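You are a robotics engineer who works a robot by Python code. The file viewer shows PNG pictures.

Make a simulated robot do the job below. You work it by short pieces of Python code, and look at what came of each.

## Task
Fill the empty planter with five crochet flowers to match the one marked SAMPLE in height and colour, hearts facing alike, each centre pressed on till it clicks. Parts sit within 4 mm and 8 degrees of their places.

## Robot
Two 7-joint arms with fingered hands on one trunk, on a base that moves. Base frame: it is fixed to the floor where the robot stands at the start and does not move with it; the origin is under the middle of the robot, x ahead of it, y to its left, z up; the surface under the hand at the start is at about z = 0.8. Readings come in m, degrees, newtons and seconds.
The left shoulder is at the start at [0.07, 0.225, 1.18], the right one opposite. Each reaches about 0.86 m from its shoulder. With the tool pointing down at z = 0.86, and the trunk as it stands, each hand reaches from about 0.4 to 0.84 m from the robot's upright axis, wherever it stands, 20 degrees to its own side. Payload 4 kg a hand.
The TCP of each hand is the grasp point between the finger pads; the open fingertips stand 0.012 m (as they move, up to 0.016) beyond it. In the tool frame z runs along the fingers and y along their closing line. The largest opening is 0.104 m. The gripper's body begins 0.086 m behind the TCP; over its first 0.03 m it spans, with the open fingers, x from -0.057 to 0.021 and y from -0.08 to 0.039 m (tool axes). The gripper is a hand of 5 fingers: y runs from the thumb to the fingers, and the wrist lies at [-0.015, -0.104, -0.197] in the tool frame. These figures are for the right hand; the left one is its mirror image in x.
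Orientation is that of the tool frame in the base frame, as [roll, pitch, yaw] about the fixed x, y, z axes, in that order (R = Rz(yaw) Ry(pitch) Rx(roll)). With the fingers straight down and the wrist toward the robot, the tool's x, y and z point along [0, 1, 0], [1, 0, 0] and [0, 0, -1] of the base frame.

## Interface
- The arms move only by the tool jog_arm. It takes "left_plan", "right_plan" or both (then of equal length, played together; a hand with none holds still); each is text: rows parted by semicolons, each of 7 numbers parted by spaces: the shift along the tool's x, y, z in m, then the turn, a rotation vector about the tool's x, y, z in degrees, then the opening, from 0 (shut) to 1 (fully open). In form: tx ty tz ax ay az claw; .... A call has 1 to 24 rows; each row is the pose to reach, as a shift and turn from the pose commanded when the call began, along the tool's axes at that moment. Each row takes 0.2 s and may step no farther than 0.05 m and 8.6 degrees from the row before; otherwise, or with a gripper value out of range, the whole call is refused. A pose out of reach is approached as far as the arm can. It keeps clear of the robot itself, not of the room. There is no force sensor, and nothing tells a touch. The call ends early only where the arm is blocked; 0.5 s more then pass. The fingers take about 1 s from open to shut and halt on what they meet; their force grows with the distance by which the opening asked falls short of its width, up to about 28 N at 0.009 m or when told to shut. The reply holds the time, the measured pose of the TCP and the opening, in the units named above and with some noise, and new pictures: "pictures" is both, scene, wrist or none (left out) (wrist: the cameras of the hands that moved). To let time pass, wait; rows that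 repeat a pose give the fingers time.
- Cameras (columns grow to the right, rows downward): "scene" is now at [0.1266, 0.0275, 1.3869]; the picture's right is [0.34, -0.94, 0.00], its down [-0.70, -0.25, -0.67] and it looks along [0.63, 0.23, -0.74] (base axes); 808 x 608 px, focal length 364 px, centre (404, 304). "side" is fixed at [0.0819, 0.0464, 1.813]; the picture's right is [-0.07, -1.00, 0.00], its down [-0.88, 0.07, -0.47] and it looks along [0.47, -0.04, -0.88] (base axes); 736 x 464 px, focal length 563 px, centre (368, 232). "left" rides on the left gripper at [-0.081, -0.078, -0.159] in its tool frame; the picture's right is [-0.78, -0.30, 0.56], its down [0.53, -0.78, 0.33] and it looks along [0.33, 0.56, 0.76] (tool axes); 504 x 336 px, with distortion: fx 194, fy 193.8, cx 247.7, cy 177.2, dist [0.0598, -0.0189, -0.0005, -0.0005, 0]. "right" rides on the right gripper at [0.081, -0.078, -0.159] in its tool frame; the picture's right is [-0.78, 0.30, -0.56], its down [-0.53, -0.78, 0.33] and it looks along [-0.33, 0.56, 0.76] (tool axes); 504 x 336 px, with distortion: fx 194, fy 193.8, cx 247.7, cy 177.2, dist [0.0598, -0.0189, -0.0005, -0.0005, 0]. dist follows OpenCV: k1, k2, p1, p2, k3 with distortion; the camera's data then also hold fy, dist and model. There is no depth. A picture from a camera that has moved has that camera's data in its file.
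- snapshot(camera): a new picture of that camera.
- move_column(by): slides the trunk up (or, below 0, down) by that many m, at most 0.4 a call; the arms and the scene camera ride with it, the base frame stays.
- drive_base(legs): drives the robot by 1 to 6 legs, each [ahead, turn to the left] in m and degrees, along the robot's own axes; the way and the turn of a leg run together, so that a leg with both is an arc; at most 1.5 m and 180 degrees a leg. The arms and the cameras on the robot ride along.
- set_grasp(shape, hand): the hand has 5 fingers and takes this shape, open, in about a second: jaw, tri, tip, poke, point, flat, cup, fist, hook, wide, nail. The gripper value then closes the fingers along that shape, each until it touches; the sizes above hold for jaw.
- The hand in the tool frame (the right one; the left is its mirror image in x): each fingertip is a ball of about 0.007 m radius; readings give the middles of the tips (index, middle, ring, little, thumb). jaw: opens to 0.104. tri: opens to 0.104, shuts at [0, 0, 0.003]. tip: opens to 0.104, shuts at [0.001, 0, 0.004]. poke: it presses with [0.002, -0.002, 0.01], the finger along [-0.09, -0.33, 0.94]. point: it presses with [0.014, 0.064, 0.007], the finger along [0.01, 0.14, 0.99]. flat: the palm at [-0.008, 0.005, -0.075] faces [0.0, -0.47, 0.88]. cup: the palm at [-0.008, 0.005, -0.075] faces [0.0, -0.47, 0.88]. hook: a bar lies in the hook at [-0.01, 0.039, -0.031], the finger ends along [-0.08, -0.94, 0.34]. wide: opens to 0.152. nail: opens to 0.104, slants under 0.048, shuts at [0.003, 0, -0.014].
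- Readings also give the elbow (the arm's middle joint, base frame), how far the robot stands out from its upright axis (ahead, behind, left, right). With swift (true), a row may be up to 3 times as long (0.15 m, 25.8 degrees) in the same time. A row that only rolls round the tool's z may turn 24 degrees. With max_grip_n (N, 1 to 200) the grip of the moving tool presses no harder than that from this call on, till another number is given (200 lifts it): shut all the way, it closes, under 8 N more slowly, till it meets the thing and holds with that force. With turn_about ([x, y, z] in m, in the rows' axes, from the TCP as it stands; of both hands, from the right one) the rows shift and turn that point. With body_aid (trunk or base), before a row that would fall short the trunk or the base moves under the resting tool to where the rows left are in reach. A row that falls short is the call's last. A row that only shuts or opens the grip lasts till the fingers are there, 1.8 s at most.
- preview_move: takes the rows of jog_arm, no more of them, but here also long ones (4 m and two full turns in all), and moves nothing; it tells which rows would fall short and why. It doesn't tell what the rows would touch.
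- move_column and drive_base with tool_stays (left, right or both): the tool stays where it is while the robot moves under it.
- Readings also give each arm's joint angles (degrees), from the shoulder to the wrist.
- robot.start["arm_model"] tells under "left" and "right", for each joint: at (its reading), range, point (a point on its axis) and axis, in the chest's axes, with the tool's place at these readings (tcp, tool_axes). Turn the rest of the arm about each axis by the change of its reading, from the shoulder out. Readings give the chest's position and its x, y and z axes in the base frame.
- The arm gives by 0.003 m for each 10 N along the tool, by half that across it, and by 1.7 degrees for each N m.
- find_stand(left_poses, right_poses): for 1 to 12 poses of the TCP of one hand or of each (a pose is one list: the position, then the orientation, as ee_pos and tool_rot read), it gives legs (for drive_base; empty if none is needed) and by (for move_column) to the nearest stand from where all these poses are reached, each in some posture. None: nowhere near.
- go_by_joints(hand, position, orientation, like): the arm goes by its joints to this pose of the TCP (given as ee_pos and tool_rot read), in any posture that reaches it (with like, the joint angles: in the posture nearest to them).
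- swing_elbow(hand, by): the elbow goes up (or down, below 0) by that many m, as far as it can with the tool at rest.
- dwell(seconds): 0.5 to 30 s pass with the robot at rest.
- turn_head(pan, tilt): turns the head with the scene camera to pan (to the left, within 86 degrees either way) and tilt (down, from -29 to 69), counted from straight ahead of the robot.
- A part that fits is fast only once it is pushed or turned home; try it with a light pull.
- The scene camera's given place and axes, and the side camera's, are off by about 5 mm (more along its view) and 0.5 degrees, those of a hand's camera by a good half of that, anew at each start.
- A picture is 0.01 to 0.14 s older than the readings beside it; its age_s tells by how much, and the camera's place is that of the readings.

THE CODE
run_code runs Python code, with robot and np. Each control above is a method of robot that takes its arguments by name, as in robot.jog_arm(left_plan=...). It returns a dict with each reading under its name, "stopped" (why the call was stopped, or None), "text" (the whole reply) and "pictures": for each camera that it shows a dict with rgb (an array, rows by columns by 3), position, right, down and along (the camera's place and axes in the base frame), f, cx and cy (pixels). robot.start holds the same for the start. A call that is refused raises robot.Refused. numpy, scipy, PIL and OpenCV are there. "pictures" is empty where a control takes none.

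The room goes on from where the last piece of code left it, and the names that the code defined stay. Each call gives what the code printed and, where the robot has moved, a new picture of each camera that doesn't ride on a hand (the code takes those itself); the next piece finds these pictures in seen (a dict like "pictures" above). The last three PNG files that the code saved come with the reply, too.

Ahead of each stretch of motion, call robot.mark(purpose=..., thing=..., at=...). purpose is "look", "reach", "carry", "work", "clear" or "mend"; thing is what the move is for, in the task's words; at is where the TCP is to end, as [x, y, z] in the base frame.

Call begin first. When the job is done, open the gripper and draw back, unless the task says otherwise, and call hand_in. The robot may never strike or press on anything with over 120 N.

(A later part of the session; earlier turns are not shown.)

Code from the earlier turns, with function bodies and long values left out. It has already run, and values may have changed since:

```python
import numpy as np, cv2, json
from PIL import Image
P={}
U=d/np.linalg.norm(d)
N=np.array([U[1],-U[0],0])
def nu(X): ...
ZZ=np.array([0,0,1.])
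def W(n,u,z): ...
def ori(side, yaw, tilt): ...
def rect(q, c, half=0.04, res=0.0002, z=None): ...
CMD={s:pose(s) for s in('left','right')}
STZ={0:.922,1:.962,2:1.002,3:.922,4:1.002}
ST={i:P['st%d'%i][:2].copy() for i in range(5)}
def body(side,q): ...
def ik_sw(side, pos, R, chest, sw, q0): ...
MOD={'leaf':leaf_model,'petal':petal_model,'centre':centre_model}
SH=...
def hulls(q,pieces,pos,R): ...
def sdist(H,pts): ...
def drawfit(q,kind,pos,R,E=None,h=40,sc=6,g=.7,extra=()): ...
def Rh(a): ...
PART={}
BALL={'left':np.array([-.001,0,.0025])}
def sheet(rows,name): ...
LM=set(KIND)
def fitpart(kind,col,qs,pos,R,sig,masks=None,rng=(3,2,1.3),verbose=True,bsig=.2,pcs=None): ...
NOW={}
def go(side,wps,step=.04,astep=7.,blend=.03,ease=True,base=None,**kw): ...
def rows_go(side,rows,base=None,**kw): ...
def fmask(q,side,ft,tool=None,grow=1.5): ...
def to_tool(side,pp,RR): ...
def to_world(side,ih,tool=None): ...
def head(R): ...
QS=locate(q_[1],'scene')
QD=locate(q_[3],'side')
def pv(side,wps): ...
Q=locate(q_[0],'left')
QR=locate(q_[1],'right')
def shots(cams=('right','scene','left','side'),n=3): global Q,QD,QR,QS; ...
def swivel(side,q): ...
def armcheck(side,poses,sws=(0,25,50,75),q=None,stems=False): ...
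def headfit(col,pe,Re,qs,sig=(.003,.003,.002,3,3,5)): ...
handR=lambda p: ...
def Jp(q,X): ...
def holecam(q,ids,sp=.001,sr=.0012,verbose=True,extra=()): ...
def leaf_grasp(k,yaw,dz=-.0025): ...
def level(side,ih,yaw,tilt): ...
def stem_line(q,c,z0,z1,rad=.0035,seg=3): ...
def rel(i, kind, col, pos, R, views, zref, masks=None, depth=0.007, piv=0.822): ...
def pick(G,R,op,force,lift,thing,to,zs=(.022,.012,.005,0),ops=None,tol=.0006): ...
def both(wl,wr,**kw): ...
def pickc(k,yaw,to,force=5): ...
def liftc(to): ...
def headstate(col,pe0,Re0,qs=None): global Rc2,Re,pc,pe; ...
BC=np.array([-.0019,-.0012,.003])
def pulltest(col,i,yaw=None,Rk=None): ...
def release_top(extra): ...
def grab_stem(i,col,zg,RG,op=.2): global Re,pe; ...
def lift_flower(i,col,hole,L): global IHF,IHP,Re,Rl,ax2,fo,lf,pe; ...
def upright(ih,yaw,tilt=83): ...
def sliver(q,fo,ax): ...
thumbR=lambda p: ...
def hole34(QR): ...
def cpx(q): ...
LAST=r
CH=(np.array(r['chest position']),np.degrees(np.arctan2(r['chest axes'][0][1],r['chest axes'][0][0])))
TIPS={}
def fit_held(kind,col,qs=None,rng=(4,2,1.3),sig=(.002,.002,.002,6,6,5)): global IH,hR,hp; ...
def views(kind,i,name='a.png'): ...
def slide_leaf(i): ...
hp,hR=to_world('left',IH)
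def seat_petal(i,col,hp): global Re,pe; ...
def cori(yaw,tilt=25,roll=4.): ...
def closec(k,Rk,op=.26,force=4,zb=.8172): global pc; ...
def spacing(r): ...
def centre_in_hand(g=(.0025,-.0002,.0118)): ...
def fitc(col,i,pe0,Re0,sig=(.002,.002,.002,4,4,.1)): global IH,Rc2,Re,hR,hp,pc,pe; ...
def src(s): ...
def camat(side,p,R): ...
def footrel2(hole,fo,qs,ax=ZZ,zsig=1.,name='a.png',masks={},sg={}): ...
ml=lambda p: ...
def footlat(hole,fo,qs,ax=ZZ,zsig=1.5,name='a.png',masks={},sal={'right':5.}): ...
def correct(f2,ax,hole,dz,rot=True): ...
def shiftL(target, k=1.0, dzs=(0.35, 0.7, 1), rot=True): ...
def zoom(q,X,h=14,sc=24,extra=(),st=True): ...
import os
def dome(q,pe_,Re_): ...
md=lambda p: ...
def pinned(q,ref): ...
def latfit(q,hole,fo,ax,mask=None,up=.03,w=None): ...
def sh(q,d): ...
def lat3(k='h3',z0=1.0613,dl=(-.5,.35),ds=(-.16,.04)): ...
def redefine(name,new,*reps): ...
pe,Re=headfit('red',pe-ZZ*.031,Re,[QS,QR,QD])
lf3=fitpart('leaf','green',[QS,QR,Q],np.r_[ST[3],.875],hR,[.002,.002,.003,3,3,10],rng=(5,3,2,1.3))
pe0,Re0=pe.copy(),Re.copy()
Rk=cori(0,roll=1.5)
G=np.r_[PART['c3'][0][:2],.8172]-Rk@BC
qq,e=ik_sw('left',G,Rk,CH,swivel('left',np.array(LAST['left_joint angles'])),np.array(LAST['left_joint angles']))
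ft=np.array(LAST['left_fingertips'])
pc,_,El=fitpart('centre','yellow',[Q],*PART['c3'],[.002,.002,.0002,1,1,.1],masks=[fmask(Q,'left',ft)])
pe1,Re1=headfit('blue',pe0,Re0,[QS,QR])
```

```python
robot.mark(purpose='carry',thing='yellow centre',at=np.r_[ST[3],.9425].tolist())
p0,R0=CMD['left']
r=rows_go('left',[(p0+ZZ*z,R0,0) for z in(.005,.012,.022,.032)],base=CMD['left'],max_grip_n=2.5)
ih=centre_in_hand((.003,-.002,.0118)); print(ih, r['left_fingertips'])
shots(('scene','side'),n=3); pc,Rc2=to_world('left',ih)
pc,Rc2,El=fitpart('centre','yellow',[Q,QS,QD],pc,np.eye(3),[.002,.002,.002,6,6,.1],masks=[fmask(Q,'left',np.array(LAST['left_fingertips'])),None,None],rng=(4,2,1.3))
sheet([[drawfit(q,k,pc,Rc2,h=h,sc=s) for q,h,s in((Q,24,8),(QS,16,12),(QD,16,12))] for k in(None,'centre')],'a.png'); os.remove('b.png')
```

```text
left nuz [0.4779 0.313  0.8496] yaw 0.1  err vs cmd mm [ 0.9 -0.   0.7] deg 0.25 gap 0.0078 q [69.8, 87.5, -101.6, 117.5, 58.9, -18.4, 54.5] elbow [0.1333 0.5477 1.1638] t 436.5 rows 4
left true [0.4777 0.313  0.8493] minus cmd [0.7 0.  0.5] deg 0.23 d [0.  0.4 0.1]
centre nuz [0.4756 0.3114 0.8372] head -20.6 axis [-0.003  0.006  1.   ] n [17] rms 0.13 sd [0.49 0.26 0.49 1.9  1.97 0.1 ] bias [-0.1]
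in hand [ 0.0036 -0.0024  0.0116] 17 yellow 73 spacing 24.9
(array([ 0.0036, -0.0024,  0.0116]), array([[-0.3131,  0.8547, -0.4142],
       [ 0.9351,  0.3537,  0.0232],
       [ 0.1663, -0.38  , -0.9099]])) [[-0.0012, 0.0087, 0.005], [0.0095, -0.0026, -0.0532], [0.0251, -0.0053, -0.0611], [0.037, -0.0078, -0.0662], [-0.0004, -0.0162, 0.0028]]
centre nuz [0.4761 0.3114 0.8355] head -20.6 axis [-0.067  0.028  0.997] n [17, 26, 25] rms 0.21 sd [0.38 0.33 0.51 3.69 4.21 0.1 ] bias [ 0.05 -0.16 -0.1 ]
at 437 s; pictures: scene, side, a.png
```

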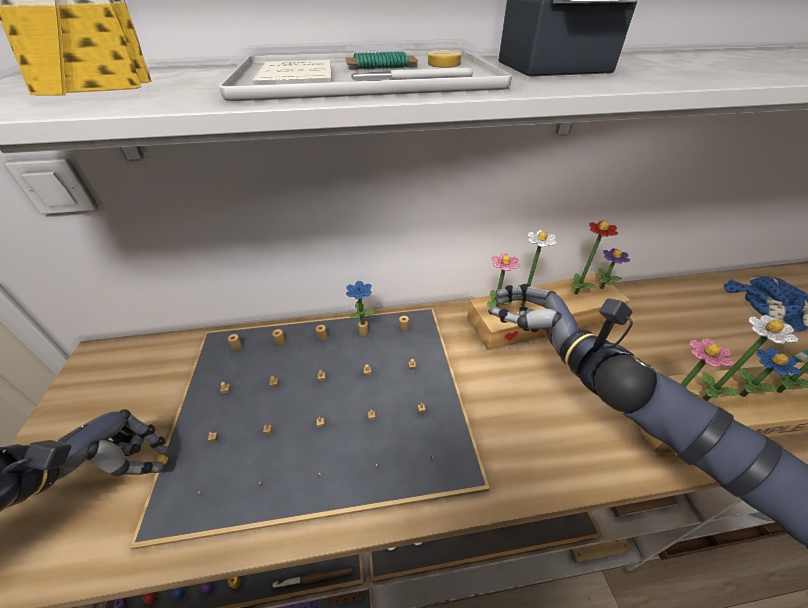

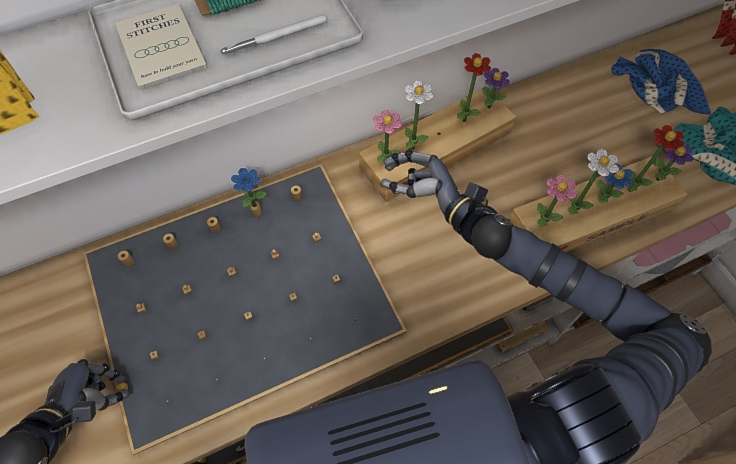

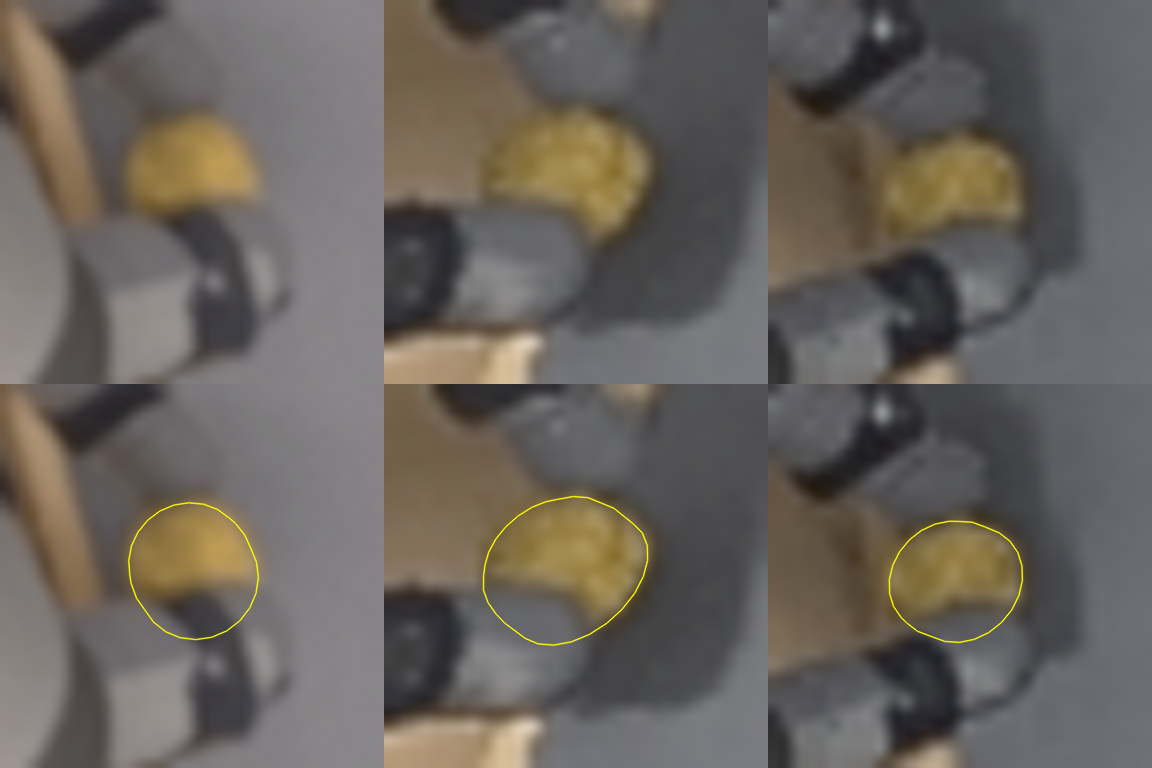

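```python
IH=(np.array([.004,-.002,.0127]),ih[1]); Rk=cori(-15,roll=1.5); tgt=np.r_[pe1[:2],TIPS[3][2]+.008]; H=tgt-Rk@IH[0]; print(nu(H))
r=go('left',[(W(.50,.27,.872),cori(-3,roll=1.5),0),(W(.69,.035,H[2]+.002),Rk,0),(H,Rk,0)],step=.032,blend=.035)
t=fitc('blue',3,pe0,Re0)
off=rel(3,'centre','yellow',pc,Rc2,[(QS,.893,.905),(QR,.893,.914)],STZ[3]+.0175,depth=0)
pe,Re,_=fitpart('petal','blue',[Q,QS,QR],pe0,Re0,[.002,.002,.001,2,2,4],masks=[fmask(q,'left',np.array(LAST['left_fingertips']),tool=NOW['left']) for q in(Q,QS,QR)]); print('centre - petal',nu(pc-pe)*1000)
```

```text
[ 0.7319 -0.0157  0.9607]
left nuz [ 0.7323 -0.0158  0.962 ] yaw -15.1  err vs cmd mm [ 0.3 -0.   1.3] deg 0.07 gap 0.0082 q [85.2, 19.4, -91.8, 63.5, 86.4, -40.0, 38.4] elbow [0.4191 0.3066 1.1609] t 440.1 rows 16
right true [ 0.6032 -0.2547  0.9734] minus cmd [-0.8  0.3 -1.6] deg 0.54 d [-0.4 -1.4  0.8]
left true [ 0.7314 -0.0168  0.9607] minus cmd [-0.5 -1.  -0.1] deg 0.06 d [1.5 0.8 0.8]
centre nuz [ 0.7298 -0.0179  0.9467] head -20.6 axis [-0.051  0.024  0.998] n [15, 15, 26] rms 0.35 sd [0.43 0.3  0.28 3.02 3.06 0.1 ] bias [ 0.03  0.15 -0.22]
in hand [ 0.0045 -0.0016  0.0133] spacing 24.9
stem 3 tip [ 0.7298 -0.0167  0.9395] lean mm [-0.16  0.32] sd [0.75 0.44] [(np.float64(-0.15), np.float64(8.7)), (np.float64(-0.24), np.float64(6.9)), (np.float64(-0.2), np.float64(8.2))]
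centre - tip mm [ 0.06 -1.21  7.16]
scene az 1 part 1.10 stem -0.94 [-0.53 -0.79] n 16
right az 48 part -0.05 stem -0.37 [-0.21 -0.33 -0.28] n 26
part - stem mm [-1.29 -2.  ] stem lean [0.31 0.92] sd [0.46 0.28]
petal nuz [ 0.7296 -0.0174  0.93  ] head -3.7 axis [ 0.001 -0.019  1.   ] n [77, 44, 70] rms 0.25 sd [0.12 0.11 0.15 0.55 0.47 0.3 ] bias [-0.03 -0.11 -0.02]
centre - petal [ 0.2341 -0.5113 16.6204]
at 440 s; pictures: scene, side, a.png
```

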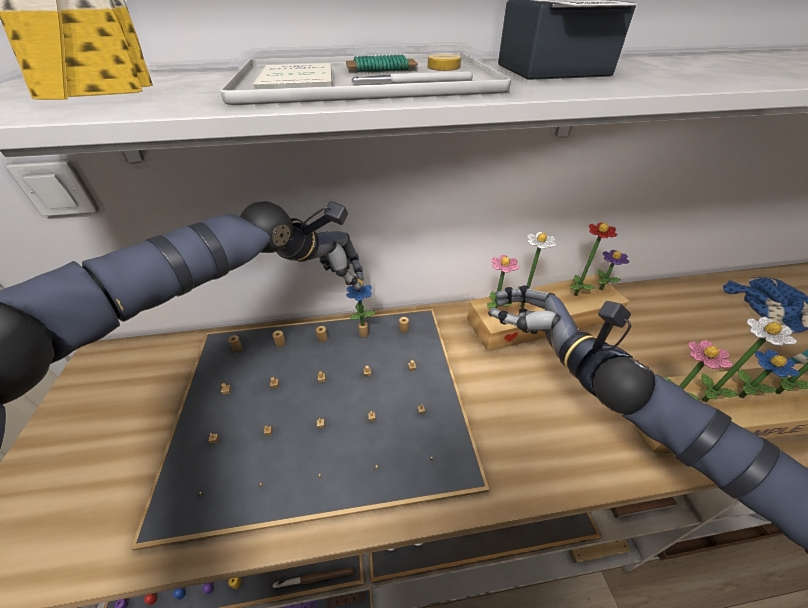

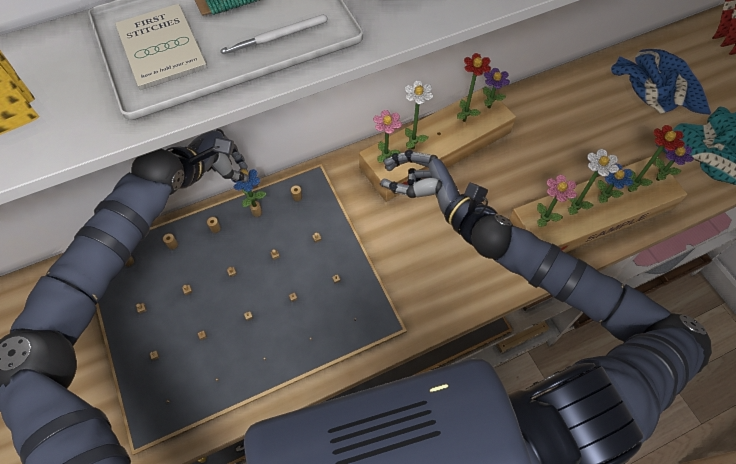

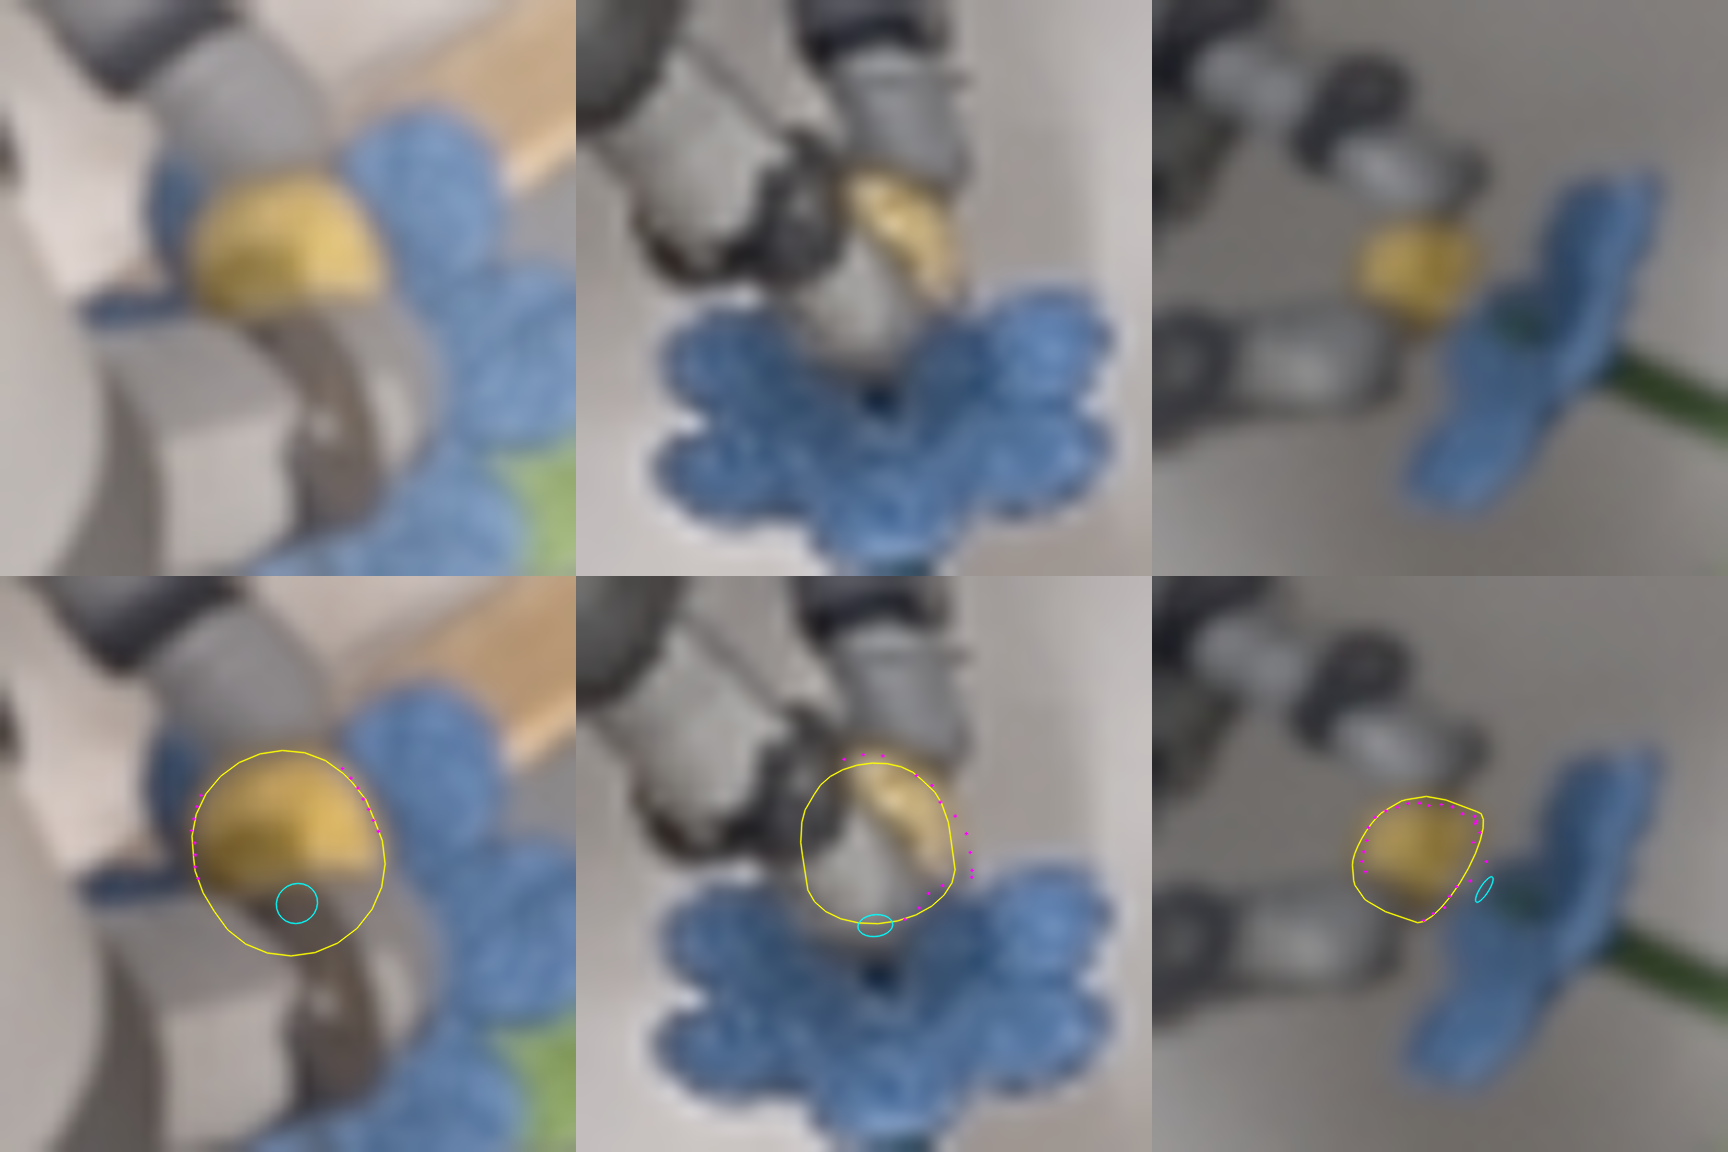

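```python
IH0=IH; pc0=pc.copy(); p0,R0=CMD['left']; d=-N*.0001+U*.0009
r=rows_go('left',[(p0+d-ZZ*z,R0,0) for z in(.0015,.0055,.010)],base=CMD['left'])
t=fitc('blue',3,pe0,Re0); print('slip mm',(IH[0]-IH0[0])*1000,nu(pc-pc0)*1000)
pe,Re,_=fitpart('petal','blue',[Q,QS,QR],pe0,Re0,[.002,.002,.001,2,2,4],masks=[fmask(q,'left',np.array(LAST['left_fingertips']),tool=NOW['left']) for q in(Q,QS,QR)]); print('centre - petal',nu(pc-pe)*1000)
```

```text
left nuz [ 0.7307 -0.0162  0.9503] yaw -15.1  err vs cmd mm [-1.1 -1.4 -0.4] deg 0.09 gap 0.0082 q [84.2, 19.4, -92.0, 63.4, 85.7, -39.0, 38.4] elbow [0.4154 0.3101 1.1495] t 441.1 rows 3
right true [ 0.6032 -0.2546  0.9735] minus cmd [-0.8  0.4 -1.5] deg 0.54 d [-0.6 -1.3  0.8]
left true [ 0.7311 -0.0161  0.9496] minus cmd [-0.8 -1.3 -1.2] deg 0.08 d [-0.1  0.2  0.8]
centre nuz [ 0.7291 -0.0167  0.936 ] head -20.7 axis [-0.047 -0.002  0.999] n [14, 14, 26] rms 0.30 sd [0.43 0.29 0.28 3.06 3.3  0.1 ] bias [ 0.14  0.08 -0.03]
in hand [ 0.0048 -0.0021  0.0127] spacing 24.9
stem 3 tip [ 0.7295 -0.0163  0.9395] lean mm [-0.39  0.74] sd [0.8  0.62] [None, (np.float64(-0.57), np.float64(7.0)), (np.float64(-0.37), np.float64(8.1))]
centre - tip mm [-0.46 -0.38 -3.54]
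slip mm [ 0.3022 -0.5414 -0.5533] [ -0.754    1.2453 -10.701 ]
petal nuz [ 0.7293 -0.0174  0.9298] head -4.0 axis [-0.003  0.001  1.   ] n [76, 42, 55] rms 0.27 sd [0.12 0.11 0.17 0.58 0.48 0.31] bias [-0.04 -0.12  0.05]
centre - petal [-0.1759  0.7678  6.1837]
at 441 s; pictures: scene, side, a.png
```

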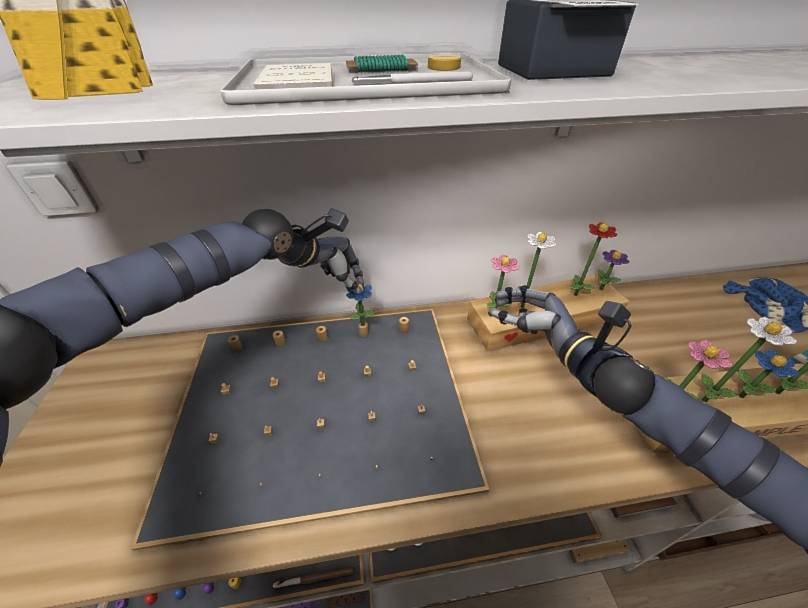

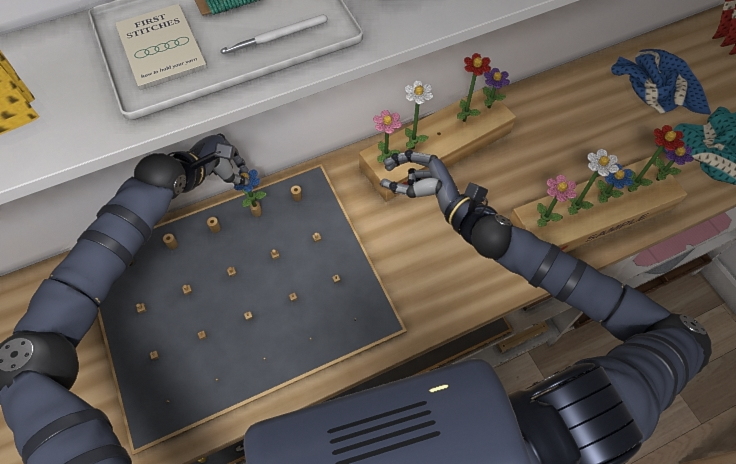

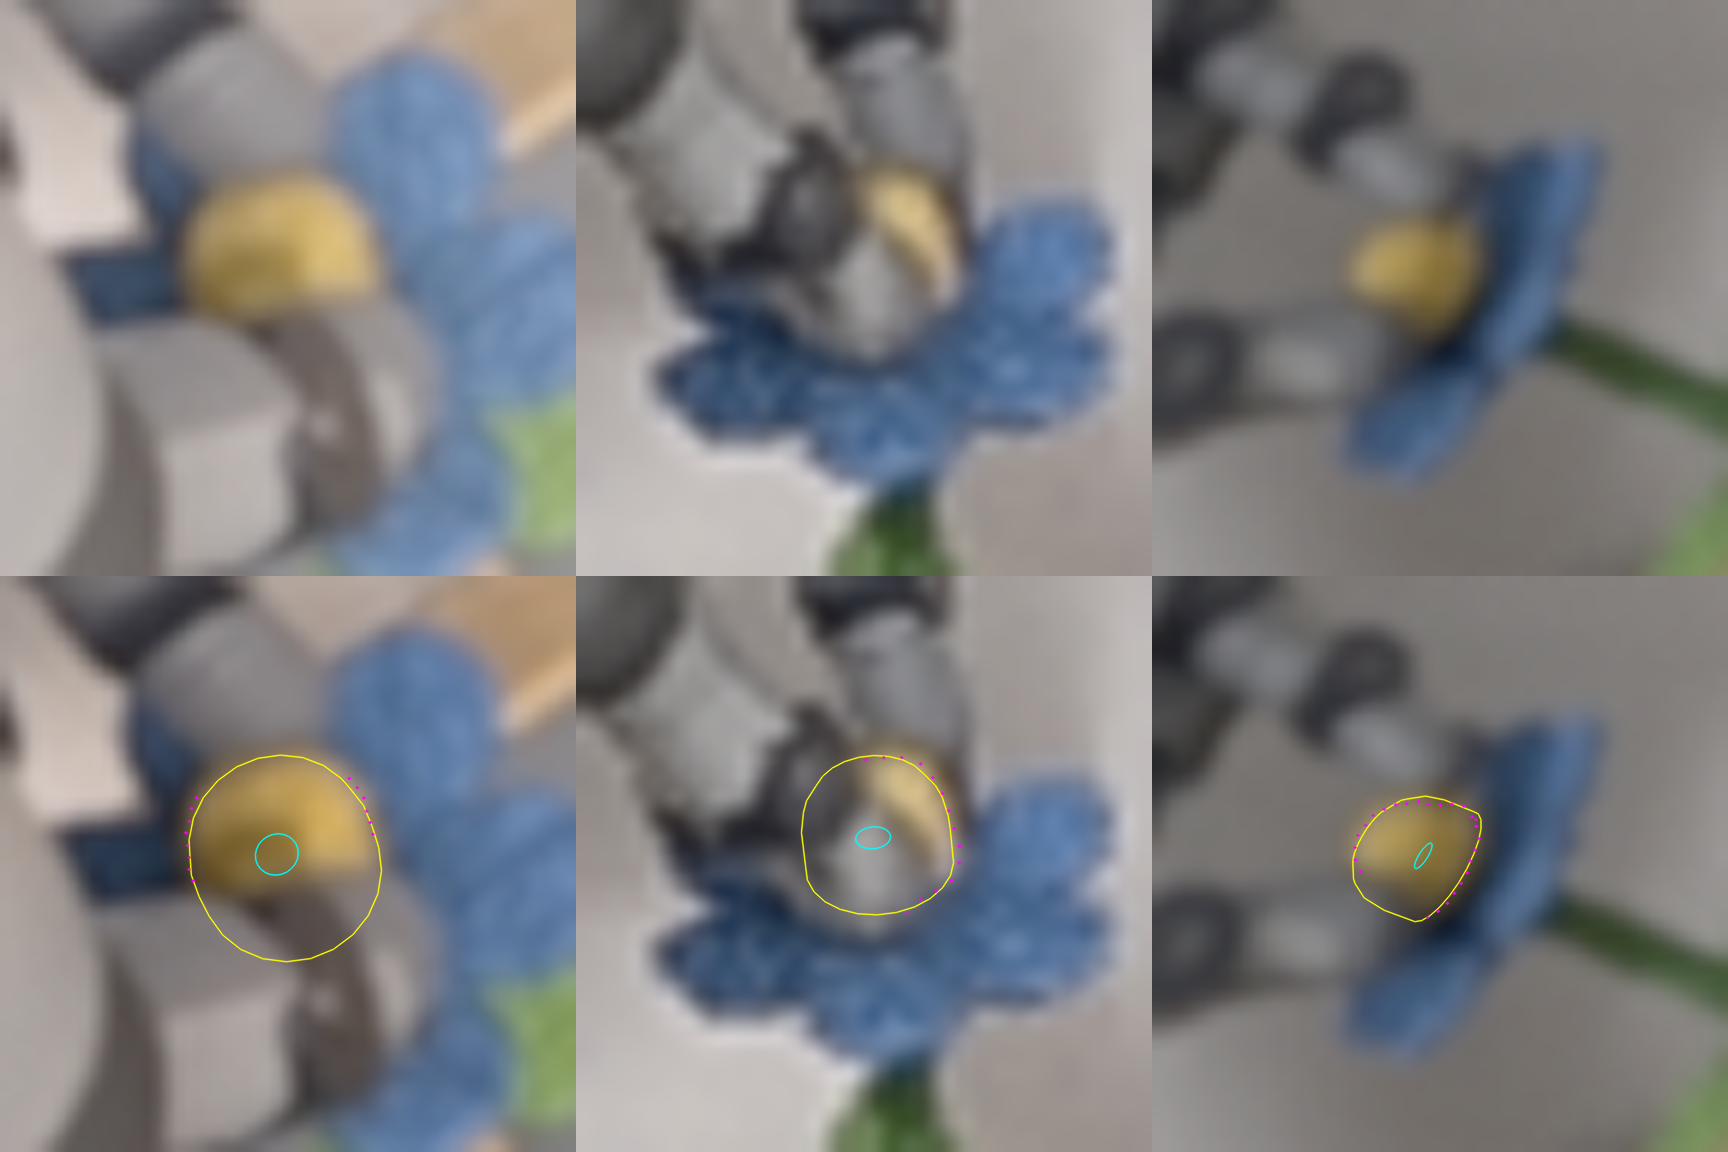

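```python
robot.mark(purpose='work',thing='yellow centre of the blue flower',at=(NOW['left'][0]-ZZ*.005).tolist())
IH0=IH; pc0=pc.copy(); p0,R0=CMD['left']; tz=NOW['left'][0][2]
r=rows_go('left',[(p0-ZZ*z,R0,0) for z in(.0015,.004,.007,.0093)],base=CMD['left'],max_grip_n=7)
shots(n=3); Qa,QSa,QRa=Q,QS,QR; headstate('blue',pe0,Re0); print('hand sank mm',(tz-NOW['left'][0][2])*1000,spacing(LAST),to_tool('left',pc,Rc2)[0])
l0=fitpart('leaf','green',[QS,QR],*lf3[:2],[.002,.002,.004,2,2,8],rng=(4,2,1.3))
```

```text
left nuz [ 0.7314 -0.0161  0.9453] yaw -15.0  err vs cmd mm [-0.4 -1.2  3.9] deg 0.18 gap 0.0073 q [83.4, 19.3, -91.9, 63.1, 85.3, -38.4, 38.1] elbow [0.4177 0.3105 1.1489] t 442.4 rows 4
right true [ 0.6028 -0.2546  0.9737] minus cmd [-1.2  0.4 -1.3] deg 0.55 d [-0.6 -1.3  0.8]
left true [ 0.7312 -0.0163  0.9439] minus cmd [-0.7 -1.5  2.5] deg 0.18 d [0.6 0.8 1. ]
petal nuz [ 0.7291 -0.0179  0.9298] head -3.6 axis [-0.012 -0.006  1.   ] n [73, 41, 40] rms 0.19 sd [0.17 0.11 0.35 0.77 0.56 0.31] bias [-0.09 -0.14  0.08]
centre nuz [ 0.7295 -0.0174  0.9308] head -3.6 axis [-0.026 -0.015  1.   ] n [13, 0, 13] rms 0.35 sd [0.5  0.27 0.4  2.6  2.69 0.1 ] bias [0.14 0.   0.07]
centre - petal mm [0.49 0.5  1.02]
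hand sank mm 5.673243086256385 24.8 [ 0.0042 -0.0017  0.0125]
leaf nuz [ 0.7295 -0.0175  0.8748] head 132.3 axis [-0.01 -0.02  1.  ] n [51, 55] rms 0.30 sd [0.35 0.35 0.29 0.74 0.72 0.7 ] bias [-0.09  0.12]
at 442 s; pictures: scene, side, a.png
```

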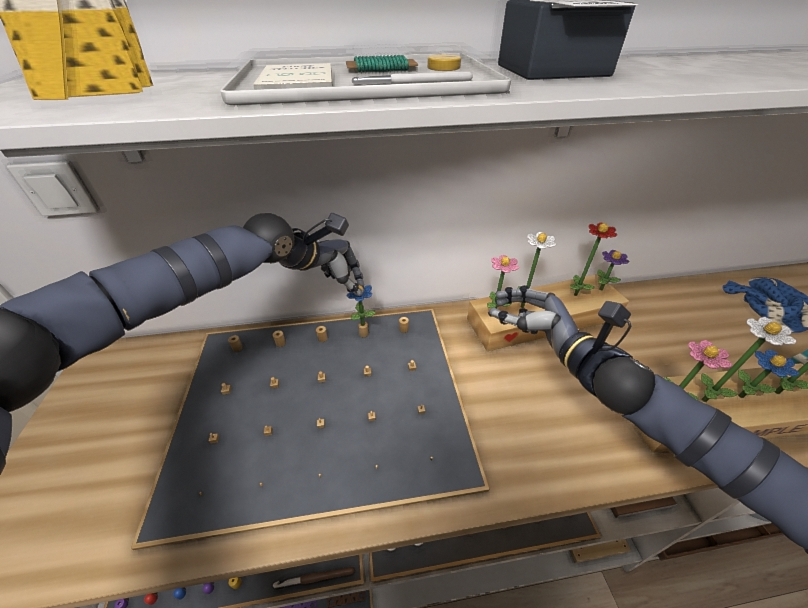

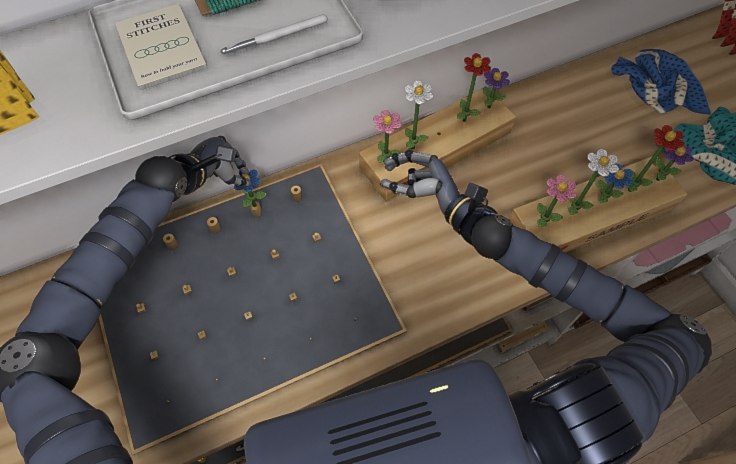

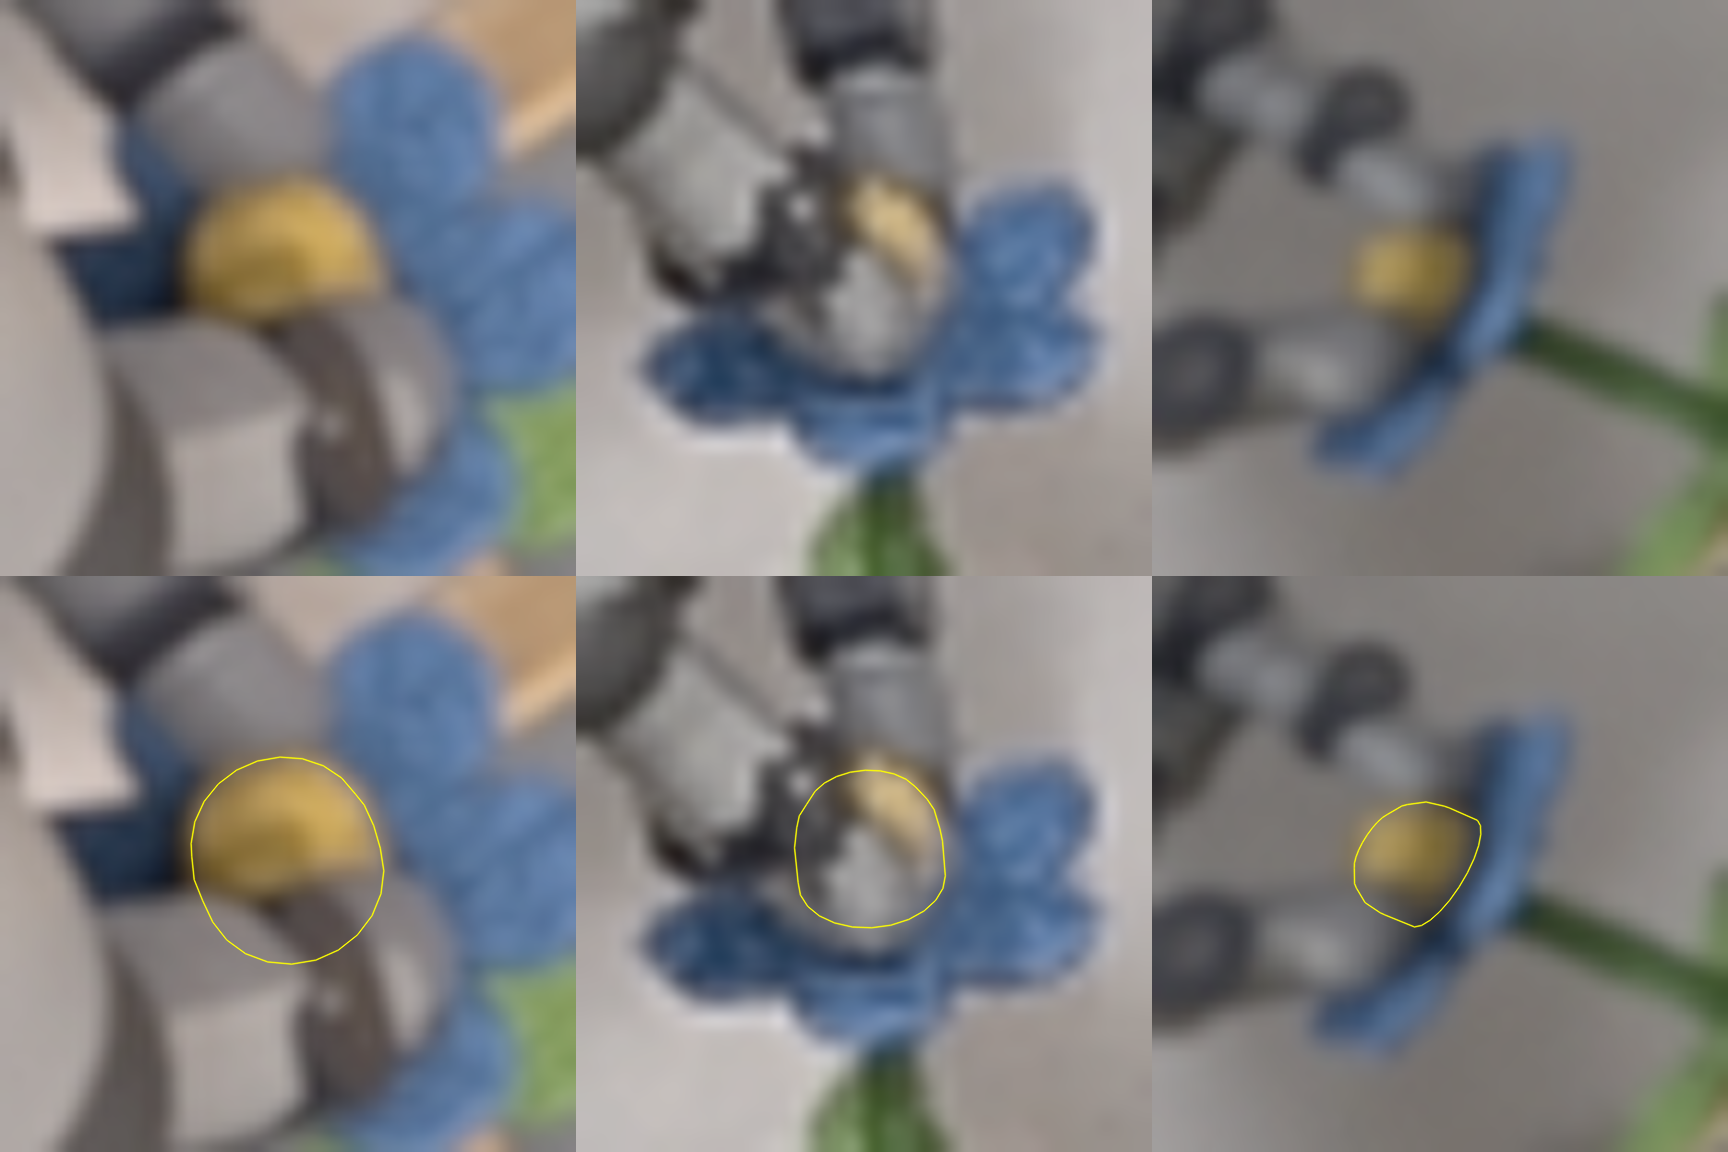

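```python
p0,R0=CMD['left']
robot.mark(purpose='work',thing='yellow centre of the blue flower',at=(p0+ZZ*.0095).tolist())
r=rows_go('left',[(p0+ZZ*z,R0,0) for z in(.003,.0065,.0098)],base=CMD['left'],max_grip_n=3.5); print(spacing(r))
shots(n=3); X=np.r_[ST[3],.932]
sheet([[drawfit(q,None,X,np.eye(3),h=h,sc=s) for q,h,s in((Qa,36,8),(QSa,24,12),(QRa,24,12))],[drawfit(q,None,X,np.eye(3),h=h,sc=s) for q,h,s in((Q,36,8),(QS,24,12),(QR,24,12))]],'b.png')
headstate('blue',pe0+ZZ*.003,Re0)
l1=fitpart('leaf','green',[QS,QR],lf3[0]+ZZ*.002,lf3[1],[.002,.002,.004,2,2,8],rng=(4,2,1.3)); os.remove('a.png')
```

```text
left nuz [ 0.731  -0.0162  0.949 ] yaw -15.1  err vs cmd mm [-0.9 -1.4 -2.2] deg 0.11 gap 0.0071 q [85.3, 19.6, -93.6, 63.8, 86.8, -38.4, 38.8] elbow [0.4167 0.3094 1.1551] t 443.5 rows 3
24.9
right true [ 0.6029 -0.2545  0.9739] minus cmd [-1.1  0.5 -1.1] deg 0.60 d [-0.4 -0.9  0.7]
left true [ 0.7308 -0.0159  0.9493] minus cmd [-1.  -1.1 -2. ] deg 0.11 d [-0.2  0.1 -0.3]
petal nuz [ 0.7289 -0.017   0.9339] head -9.2 axis [-0.008  0.014  1.   ] n [76, 40, 40] rms 0.23 sd [0.15 0.11 0.33 0.8  0.55 0.31] bias [-0.03 -0.17 -0.01]
centre nuz [ 0.7294 -0.0166  0.9352] head -9.2 axis [-0.043  0.004  0.999] n [13, 0, 16] rms 0.39 sd [0.42 0.28 0.37 2.58 2.65 0.1 ] bias [0.06 0.   0.18]
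centre - petal mm [0.44 0.37 1.35]
leaf nuz [ 0.7287 -0.017   0.8792] head 125.9 axis [-0.005 -0.019  1.   ] n [49, 57] rms 0.41 sd [0.32 0.36 0.29 0.7  0.74 0.7 ] bias [0.15 0.05]
at 443 s; pictures: scene, side, b.png
```

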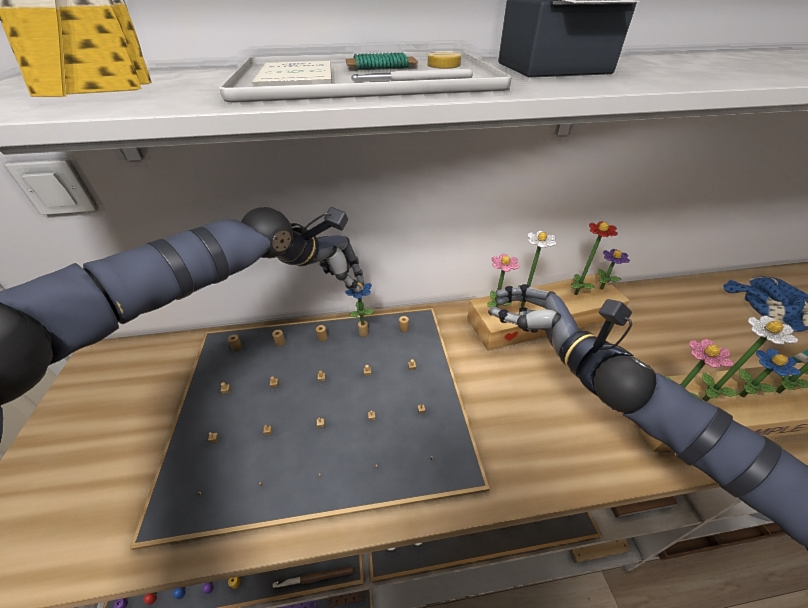

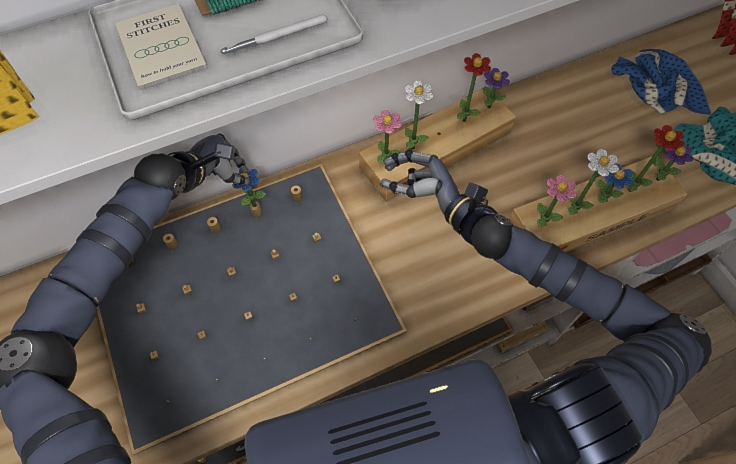

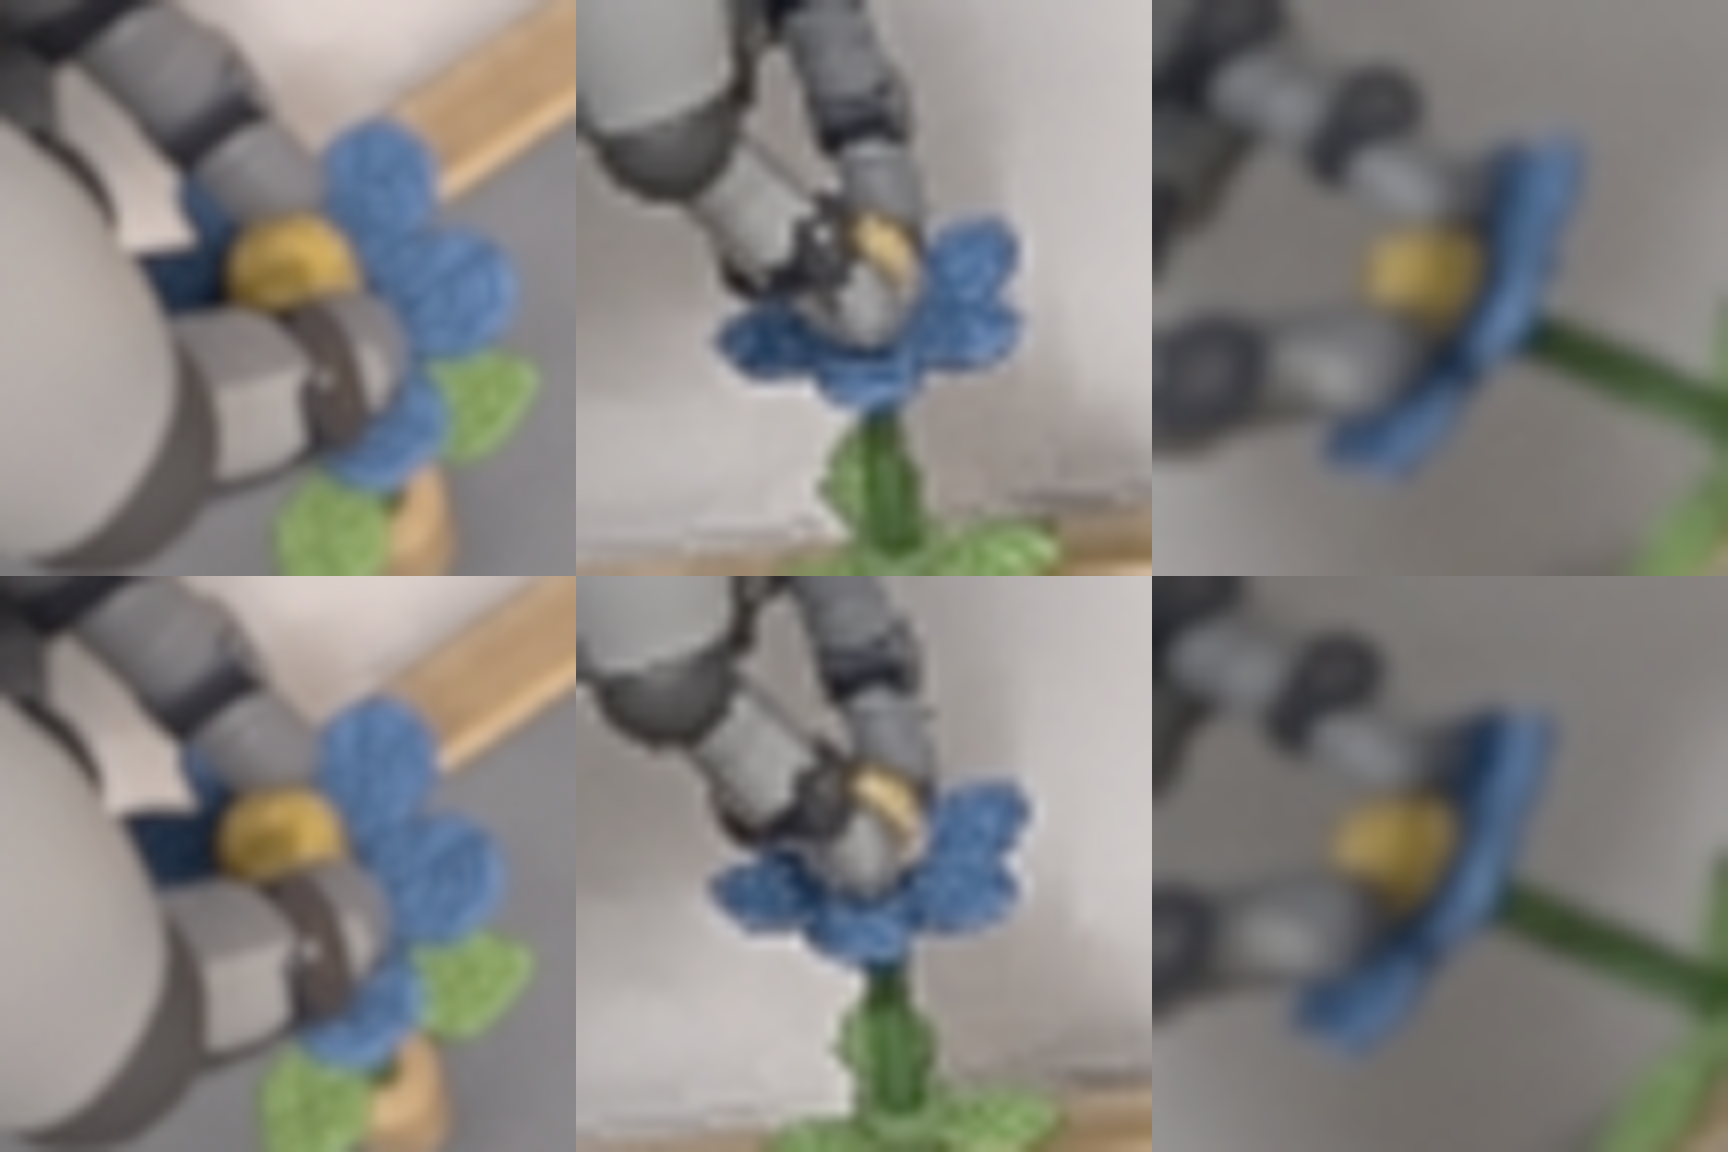

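```python
LV={}
for k,c,h0 in(('h0','pink',8),('h1','white',10),('h3','red',-7),('h4','purple',8)):
    best=None
    for h in range(0,120,20):
        p2,R2,E=fitpart('leaf','green',[QS,QD],P[k]+ZZ*.0325,Rh(h),[.001,.001,.002,2,2,15],rng=(4,2,1.3),verbose=False)
        res=np.concatenate([sdist(hulls(q,MOD['leaf'](SH['leaf']),p2,R2),e) for q,e in zip([QS,QD],E) if len(e)]); sc=(np.abs(res)<.6).sum()
        if best is None or sc>best[0]: best=(sc,p2,R2)
    LV[c]=best[1:]; print(c,best[0],nu(best[1]),round(head(best[2])%120))
allp=np.concatenate(MOD['leaf'](SH['leaf'])); print('leaf r',np.hypot(allp[:,0],allp[:,1]).max(),allp[:,2].min(),allp[:,2].max())
allp=np.concatenate(MOD['petal'](SH['petal'])); print('petal r',np.hypot(allp[:,0],allp[:,1]).max(),allp[:,2].min(),allp[:,2].max())
for tilt in(83,78):
    RG=ori('right',-65,tilt); G=np.r_[ST[3],.902]-RG@BALL['right']; armcheck('right',[(G,RG)],sws=(10,25,40,55)); print(pv('right',[(W(.63,-.08,.935),ori('right',-58,80),.2),(G-RG[:,2]*.03,RG,.2),(G,RG,.2)]))
for yaw in(-72,-78,-84):
    R_=ori('right',yaw,82); print(yaw); armcheck('right',[(W(.63,-.44,.965),R_),(P['h2']+ZZ*.105,R_),(P['h2']+ZZ*.058,R_)],sws=(10,25,40,55))
sheet([[drawfit(q,'leaf',*LV[c],h=22,sc=7) for c in LV] for q in(QS,QD)],'a.png')
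```

```text
pink 79 [ 0.7003 -0.2992  0.8924] 2
white 61 [ 0.709  -0.3669  0.892 ] 8
red 93 [ 0.7277 -0.5013  0.8914] 111
purple 99 [ 0.7379 -0.5691  0.8924] 4
leaf r 0.030082744987961672 -0.004635733999127049 0.002391466242891264
petal r 0.027727187916983913 -0.002625236290773822 0.002
[ 0.7273 -0.0174  0.9023] sw10 q2 -7 q7 162 bench 0.023 sample 0.301 | sw25 q2 -0 q7 167 bench 0.029 sample 0.258 | sw40 q2 5 q7 173 bench 0.031 sample 0.220 | sw55 q2 9 q7 180 bench 0.031 sample 0.190
every row is in reach
[ 0.7273 -0.0174  0.9025] sw10 q2 -7 q7 152 bench 0.033 sample 0.300 | sw25 q2 -0 q7 158 bench 0.039 sample 0.255 | sw40 q2 5 q7 165 bench 0.049 sample 0.216 | sw55 q2 9 q7 173 bench 0.049 sample 0.186
every row is in reach
-72
[ 0.63  -0.44   0.965] sw10 q2 11 q7 85 bench 0.079 sample 0.034 | sw25 q2 22 q7 109 bench 0.086 sample 0.034 | sw40 q2 34 q7 133 bench 0.089 sample 0.034 | sw55 q2 45 q7 153 bench 0.094 sample 0.034
[ 0.719  -0.4344  0.9643] sw10 q2 14 q7 95 bench 0.063 sample 0.048 | sw25 q2 24 q7 118 bench 0.069 sample 0.041 | sw40 q2 35 q7 139 bench 0.079 sample 0.032 | sw55 q2 45 q7 158 bench 0.093 sample 0.021
[ 0.719  -0.4344  0.9173] sw10 q2 13 q7 97 bench 0.032 sample 0.048 | sw25 q2 23 q7 126 bench 0.037 sample 0.042 | sw40 q2 33 q7 150 bench 0.046 sample 0.034 | sw55 q2 42 q7 168 bench 0.050 sample 0.024
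-78
[ 0.63  -0.44   0.965] sw10 q2 10 q7 101 bench 0.078 sample 0.055 | sw25 q2 22 q7 123 bench 0.085 sample 0.055 | sw40 q2 34 q7 142 bench 0.089 sample 0.055 | sw55 q2 45 q7 158 bench 0.094 sample 0.055
[ 0.719  -0.4344  0.9643] sw10 q2 13 q7 111 bench 0.063 sample 0.069 | sw25 q2 24 q7 131 bench 0.068 sample 0.061 | sw40 q2 34 q7 147 bench 0.078 sample 0.049 | sw55 q2 44 q7 162 bench 0.092 sample 0.038
[ 0.719  -0.4344  0.9173] sw10 q2 12 q7 119 bench 0.032 sample 0.069 | sw25 q2 22 q7 140 bench 0.037 sample 0.063 | sw40 q2 32 q7 156 bench 0.046 sample 0.052 | sw55 q2 41 q7 170 bench 0.050 sample 0.042
-84
[ 0.63  -0.44   0.965] sw10 q2 10 q7 115 bench 0.076 sample 0.076 | sw25 q2 22 q7 133 bench 0.085 sample 0.076 | sw40 q2 34 q7 148 bench 0.089 sample 0.076 | sw55 q2 45 q7 161 bench 0.094 sample 0.071
[ 0.719  -0.4344  0.9643] sw10 q2 12 q7 124 bench 0.062 sample 0.090 | sw25 q2 23 q7 139 bench 0.068 sample 0.079 | sw40 q2 33 q7 152 bench 0.078 sample 0.066 | sw55 q2 42 q7 164 bench 0.092 sample 0.050
[ 0.719  -0.4344  0.9173] sw10 q2 11 q7 134 bench 0.032 sample 0.091 | sw25 q2 21 q7 149 bench 0.037 sample 0.081 | sw40 q2 31 q7 161 bench 0.046 sample 0.069 | sw55 q2 40 q7 172 bench 0.050 sample 0.055
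at 443 s; pictures: scene, side, a.png
```

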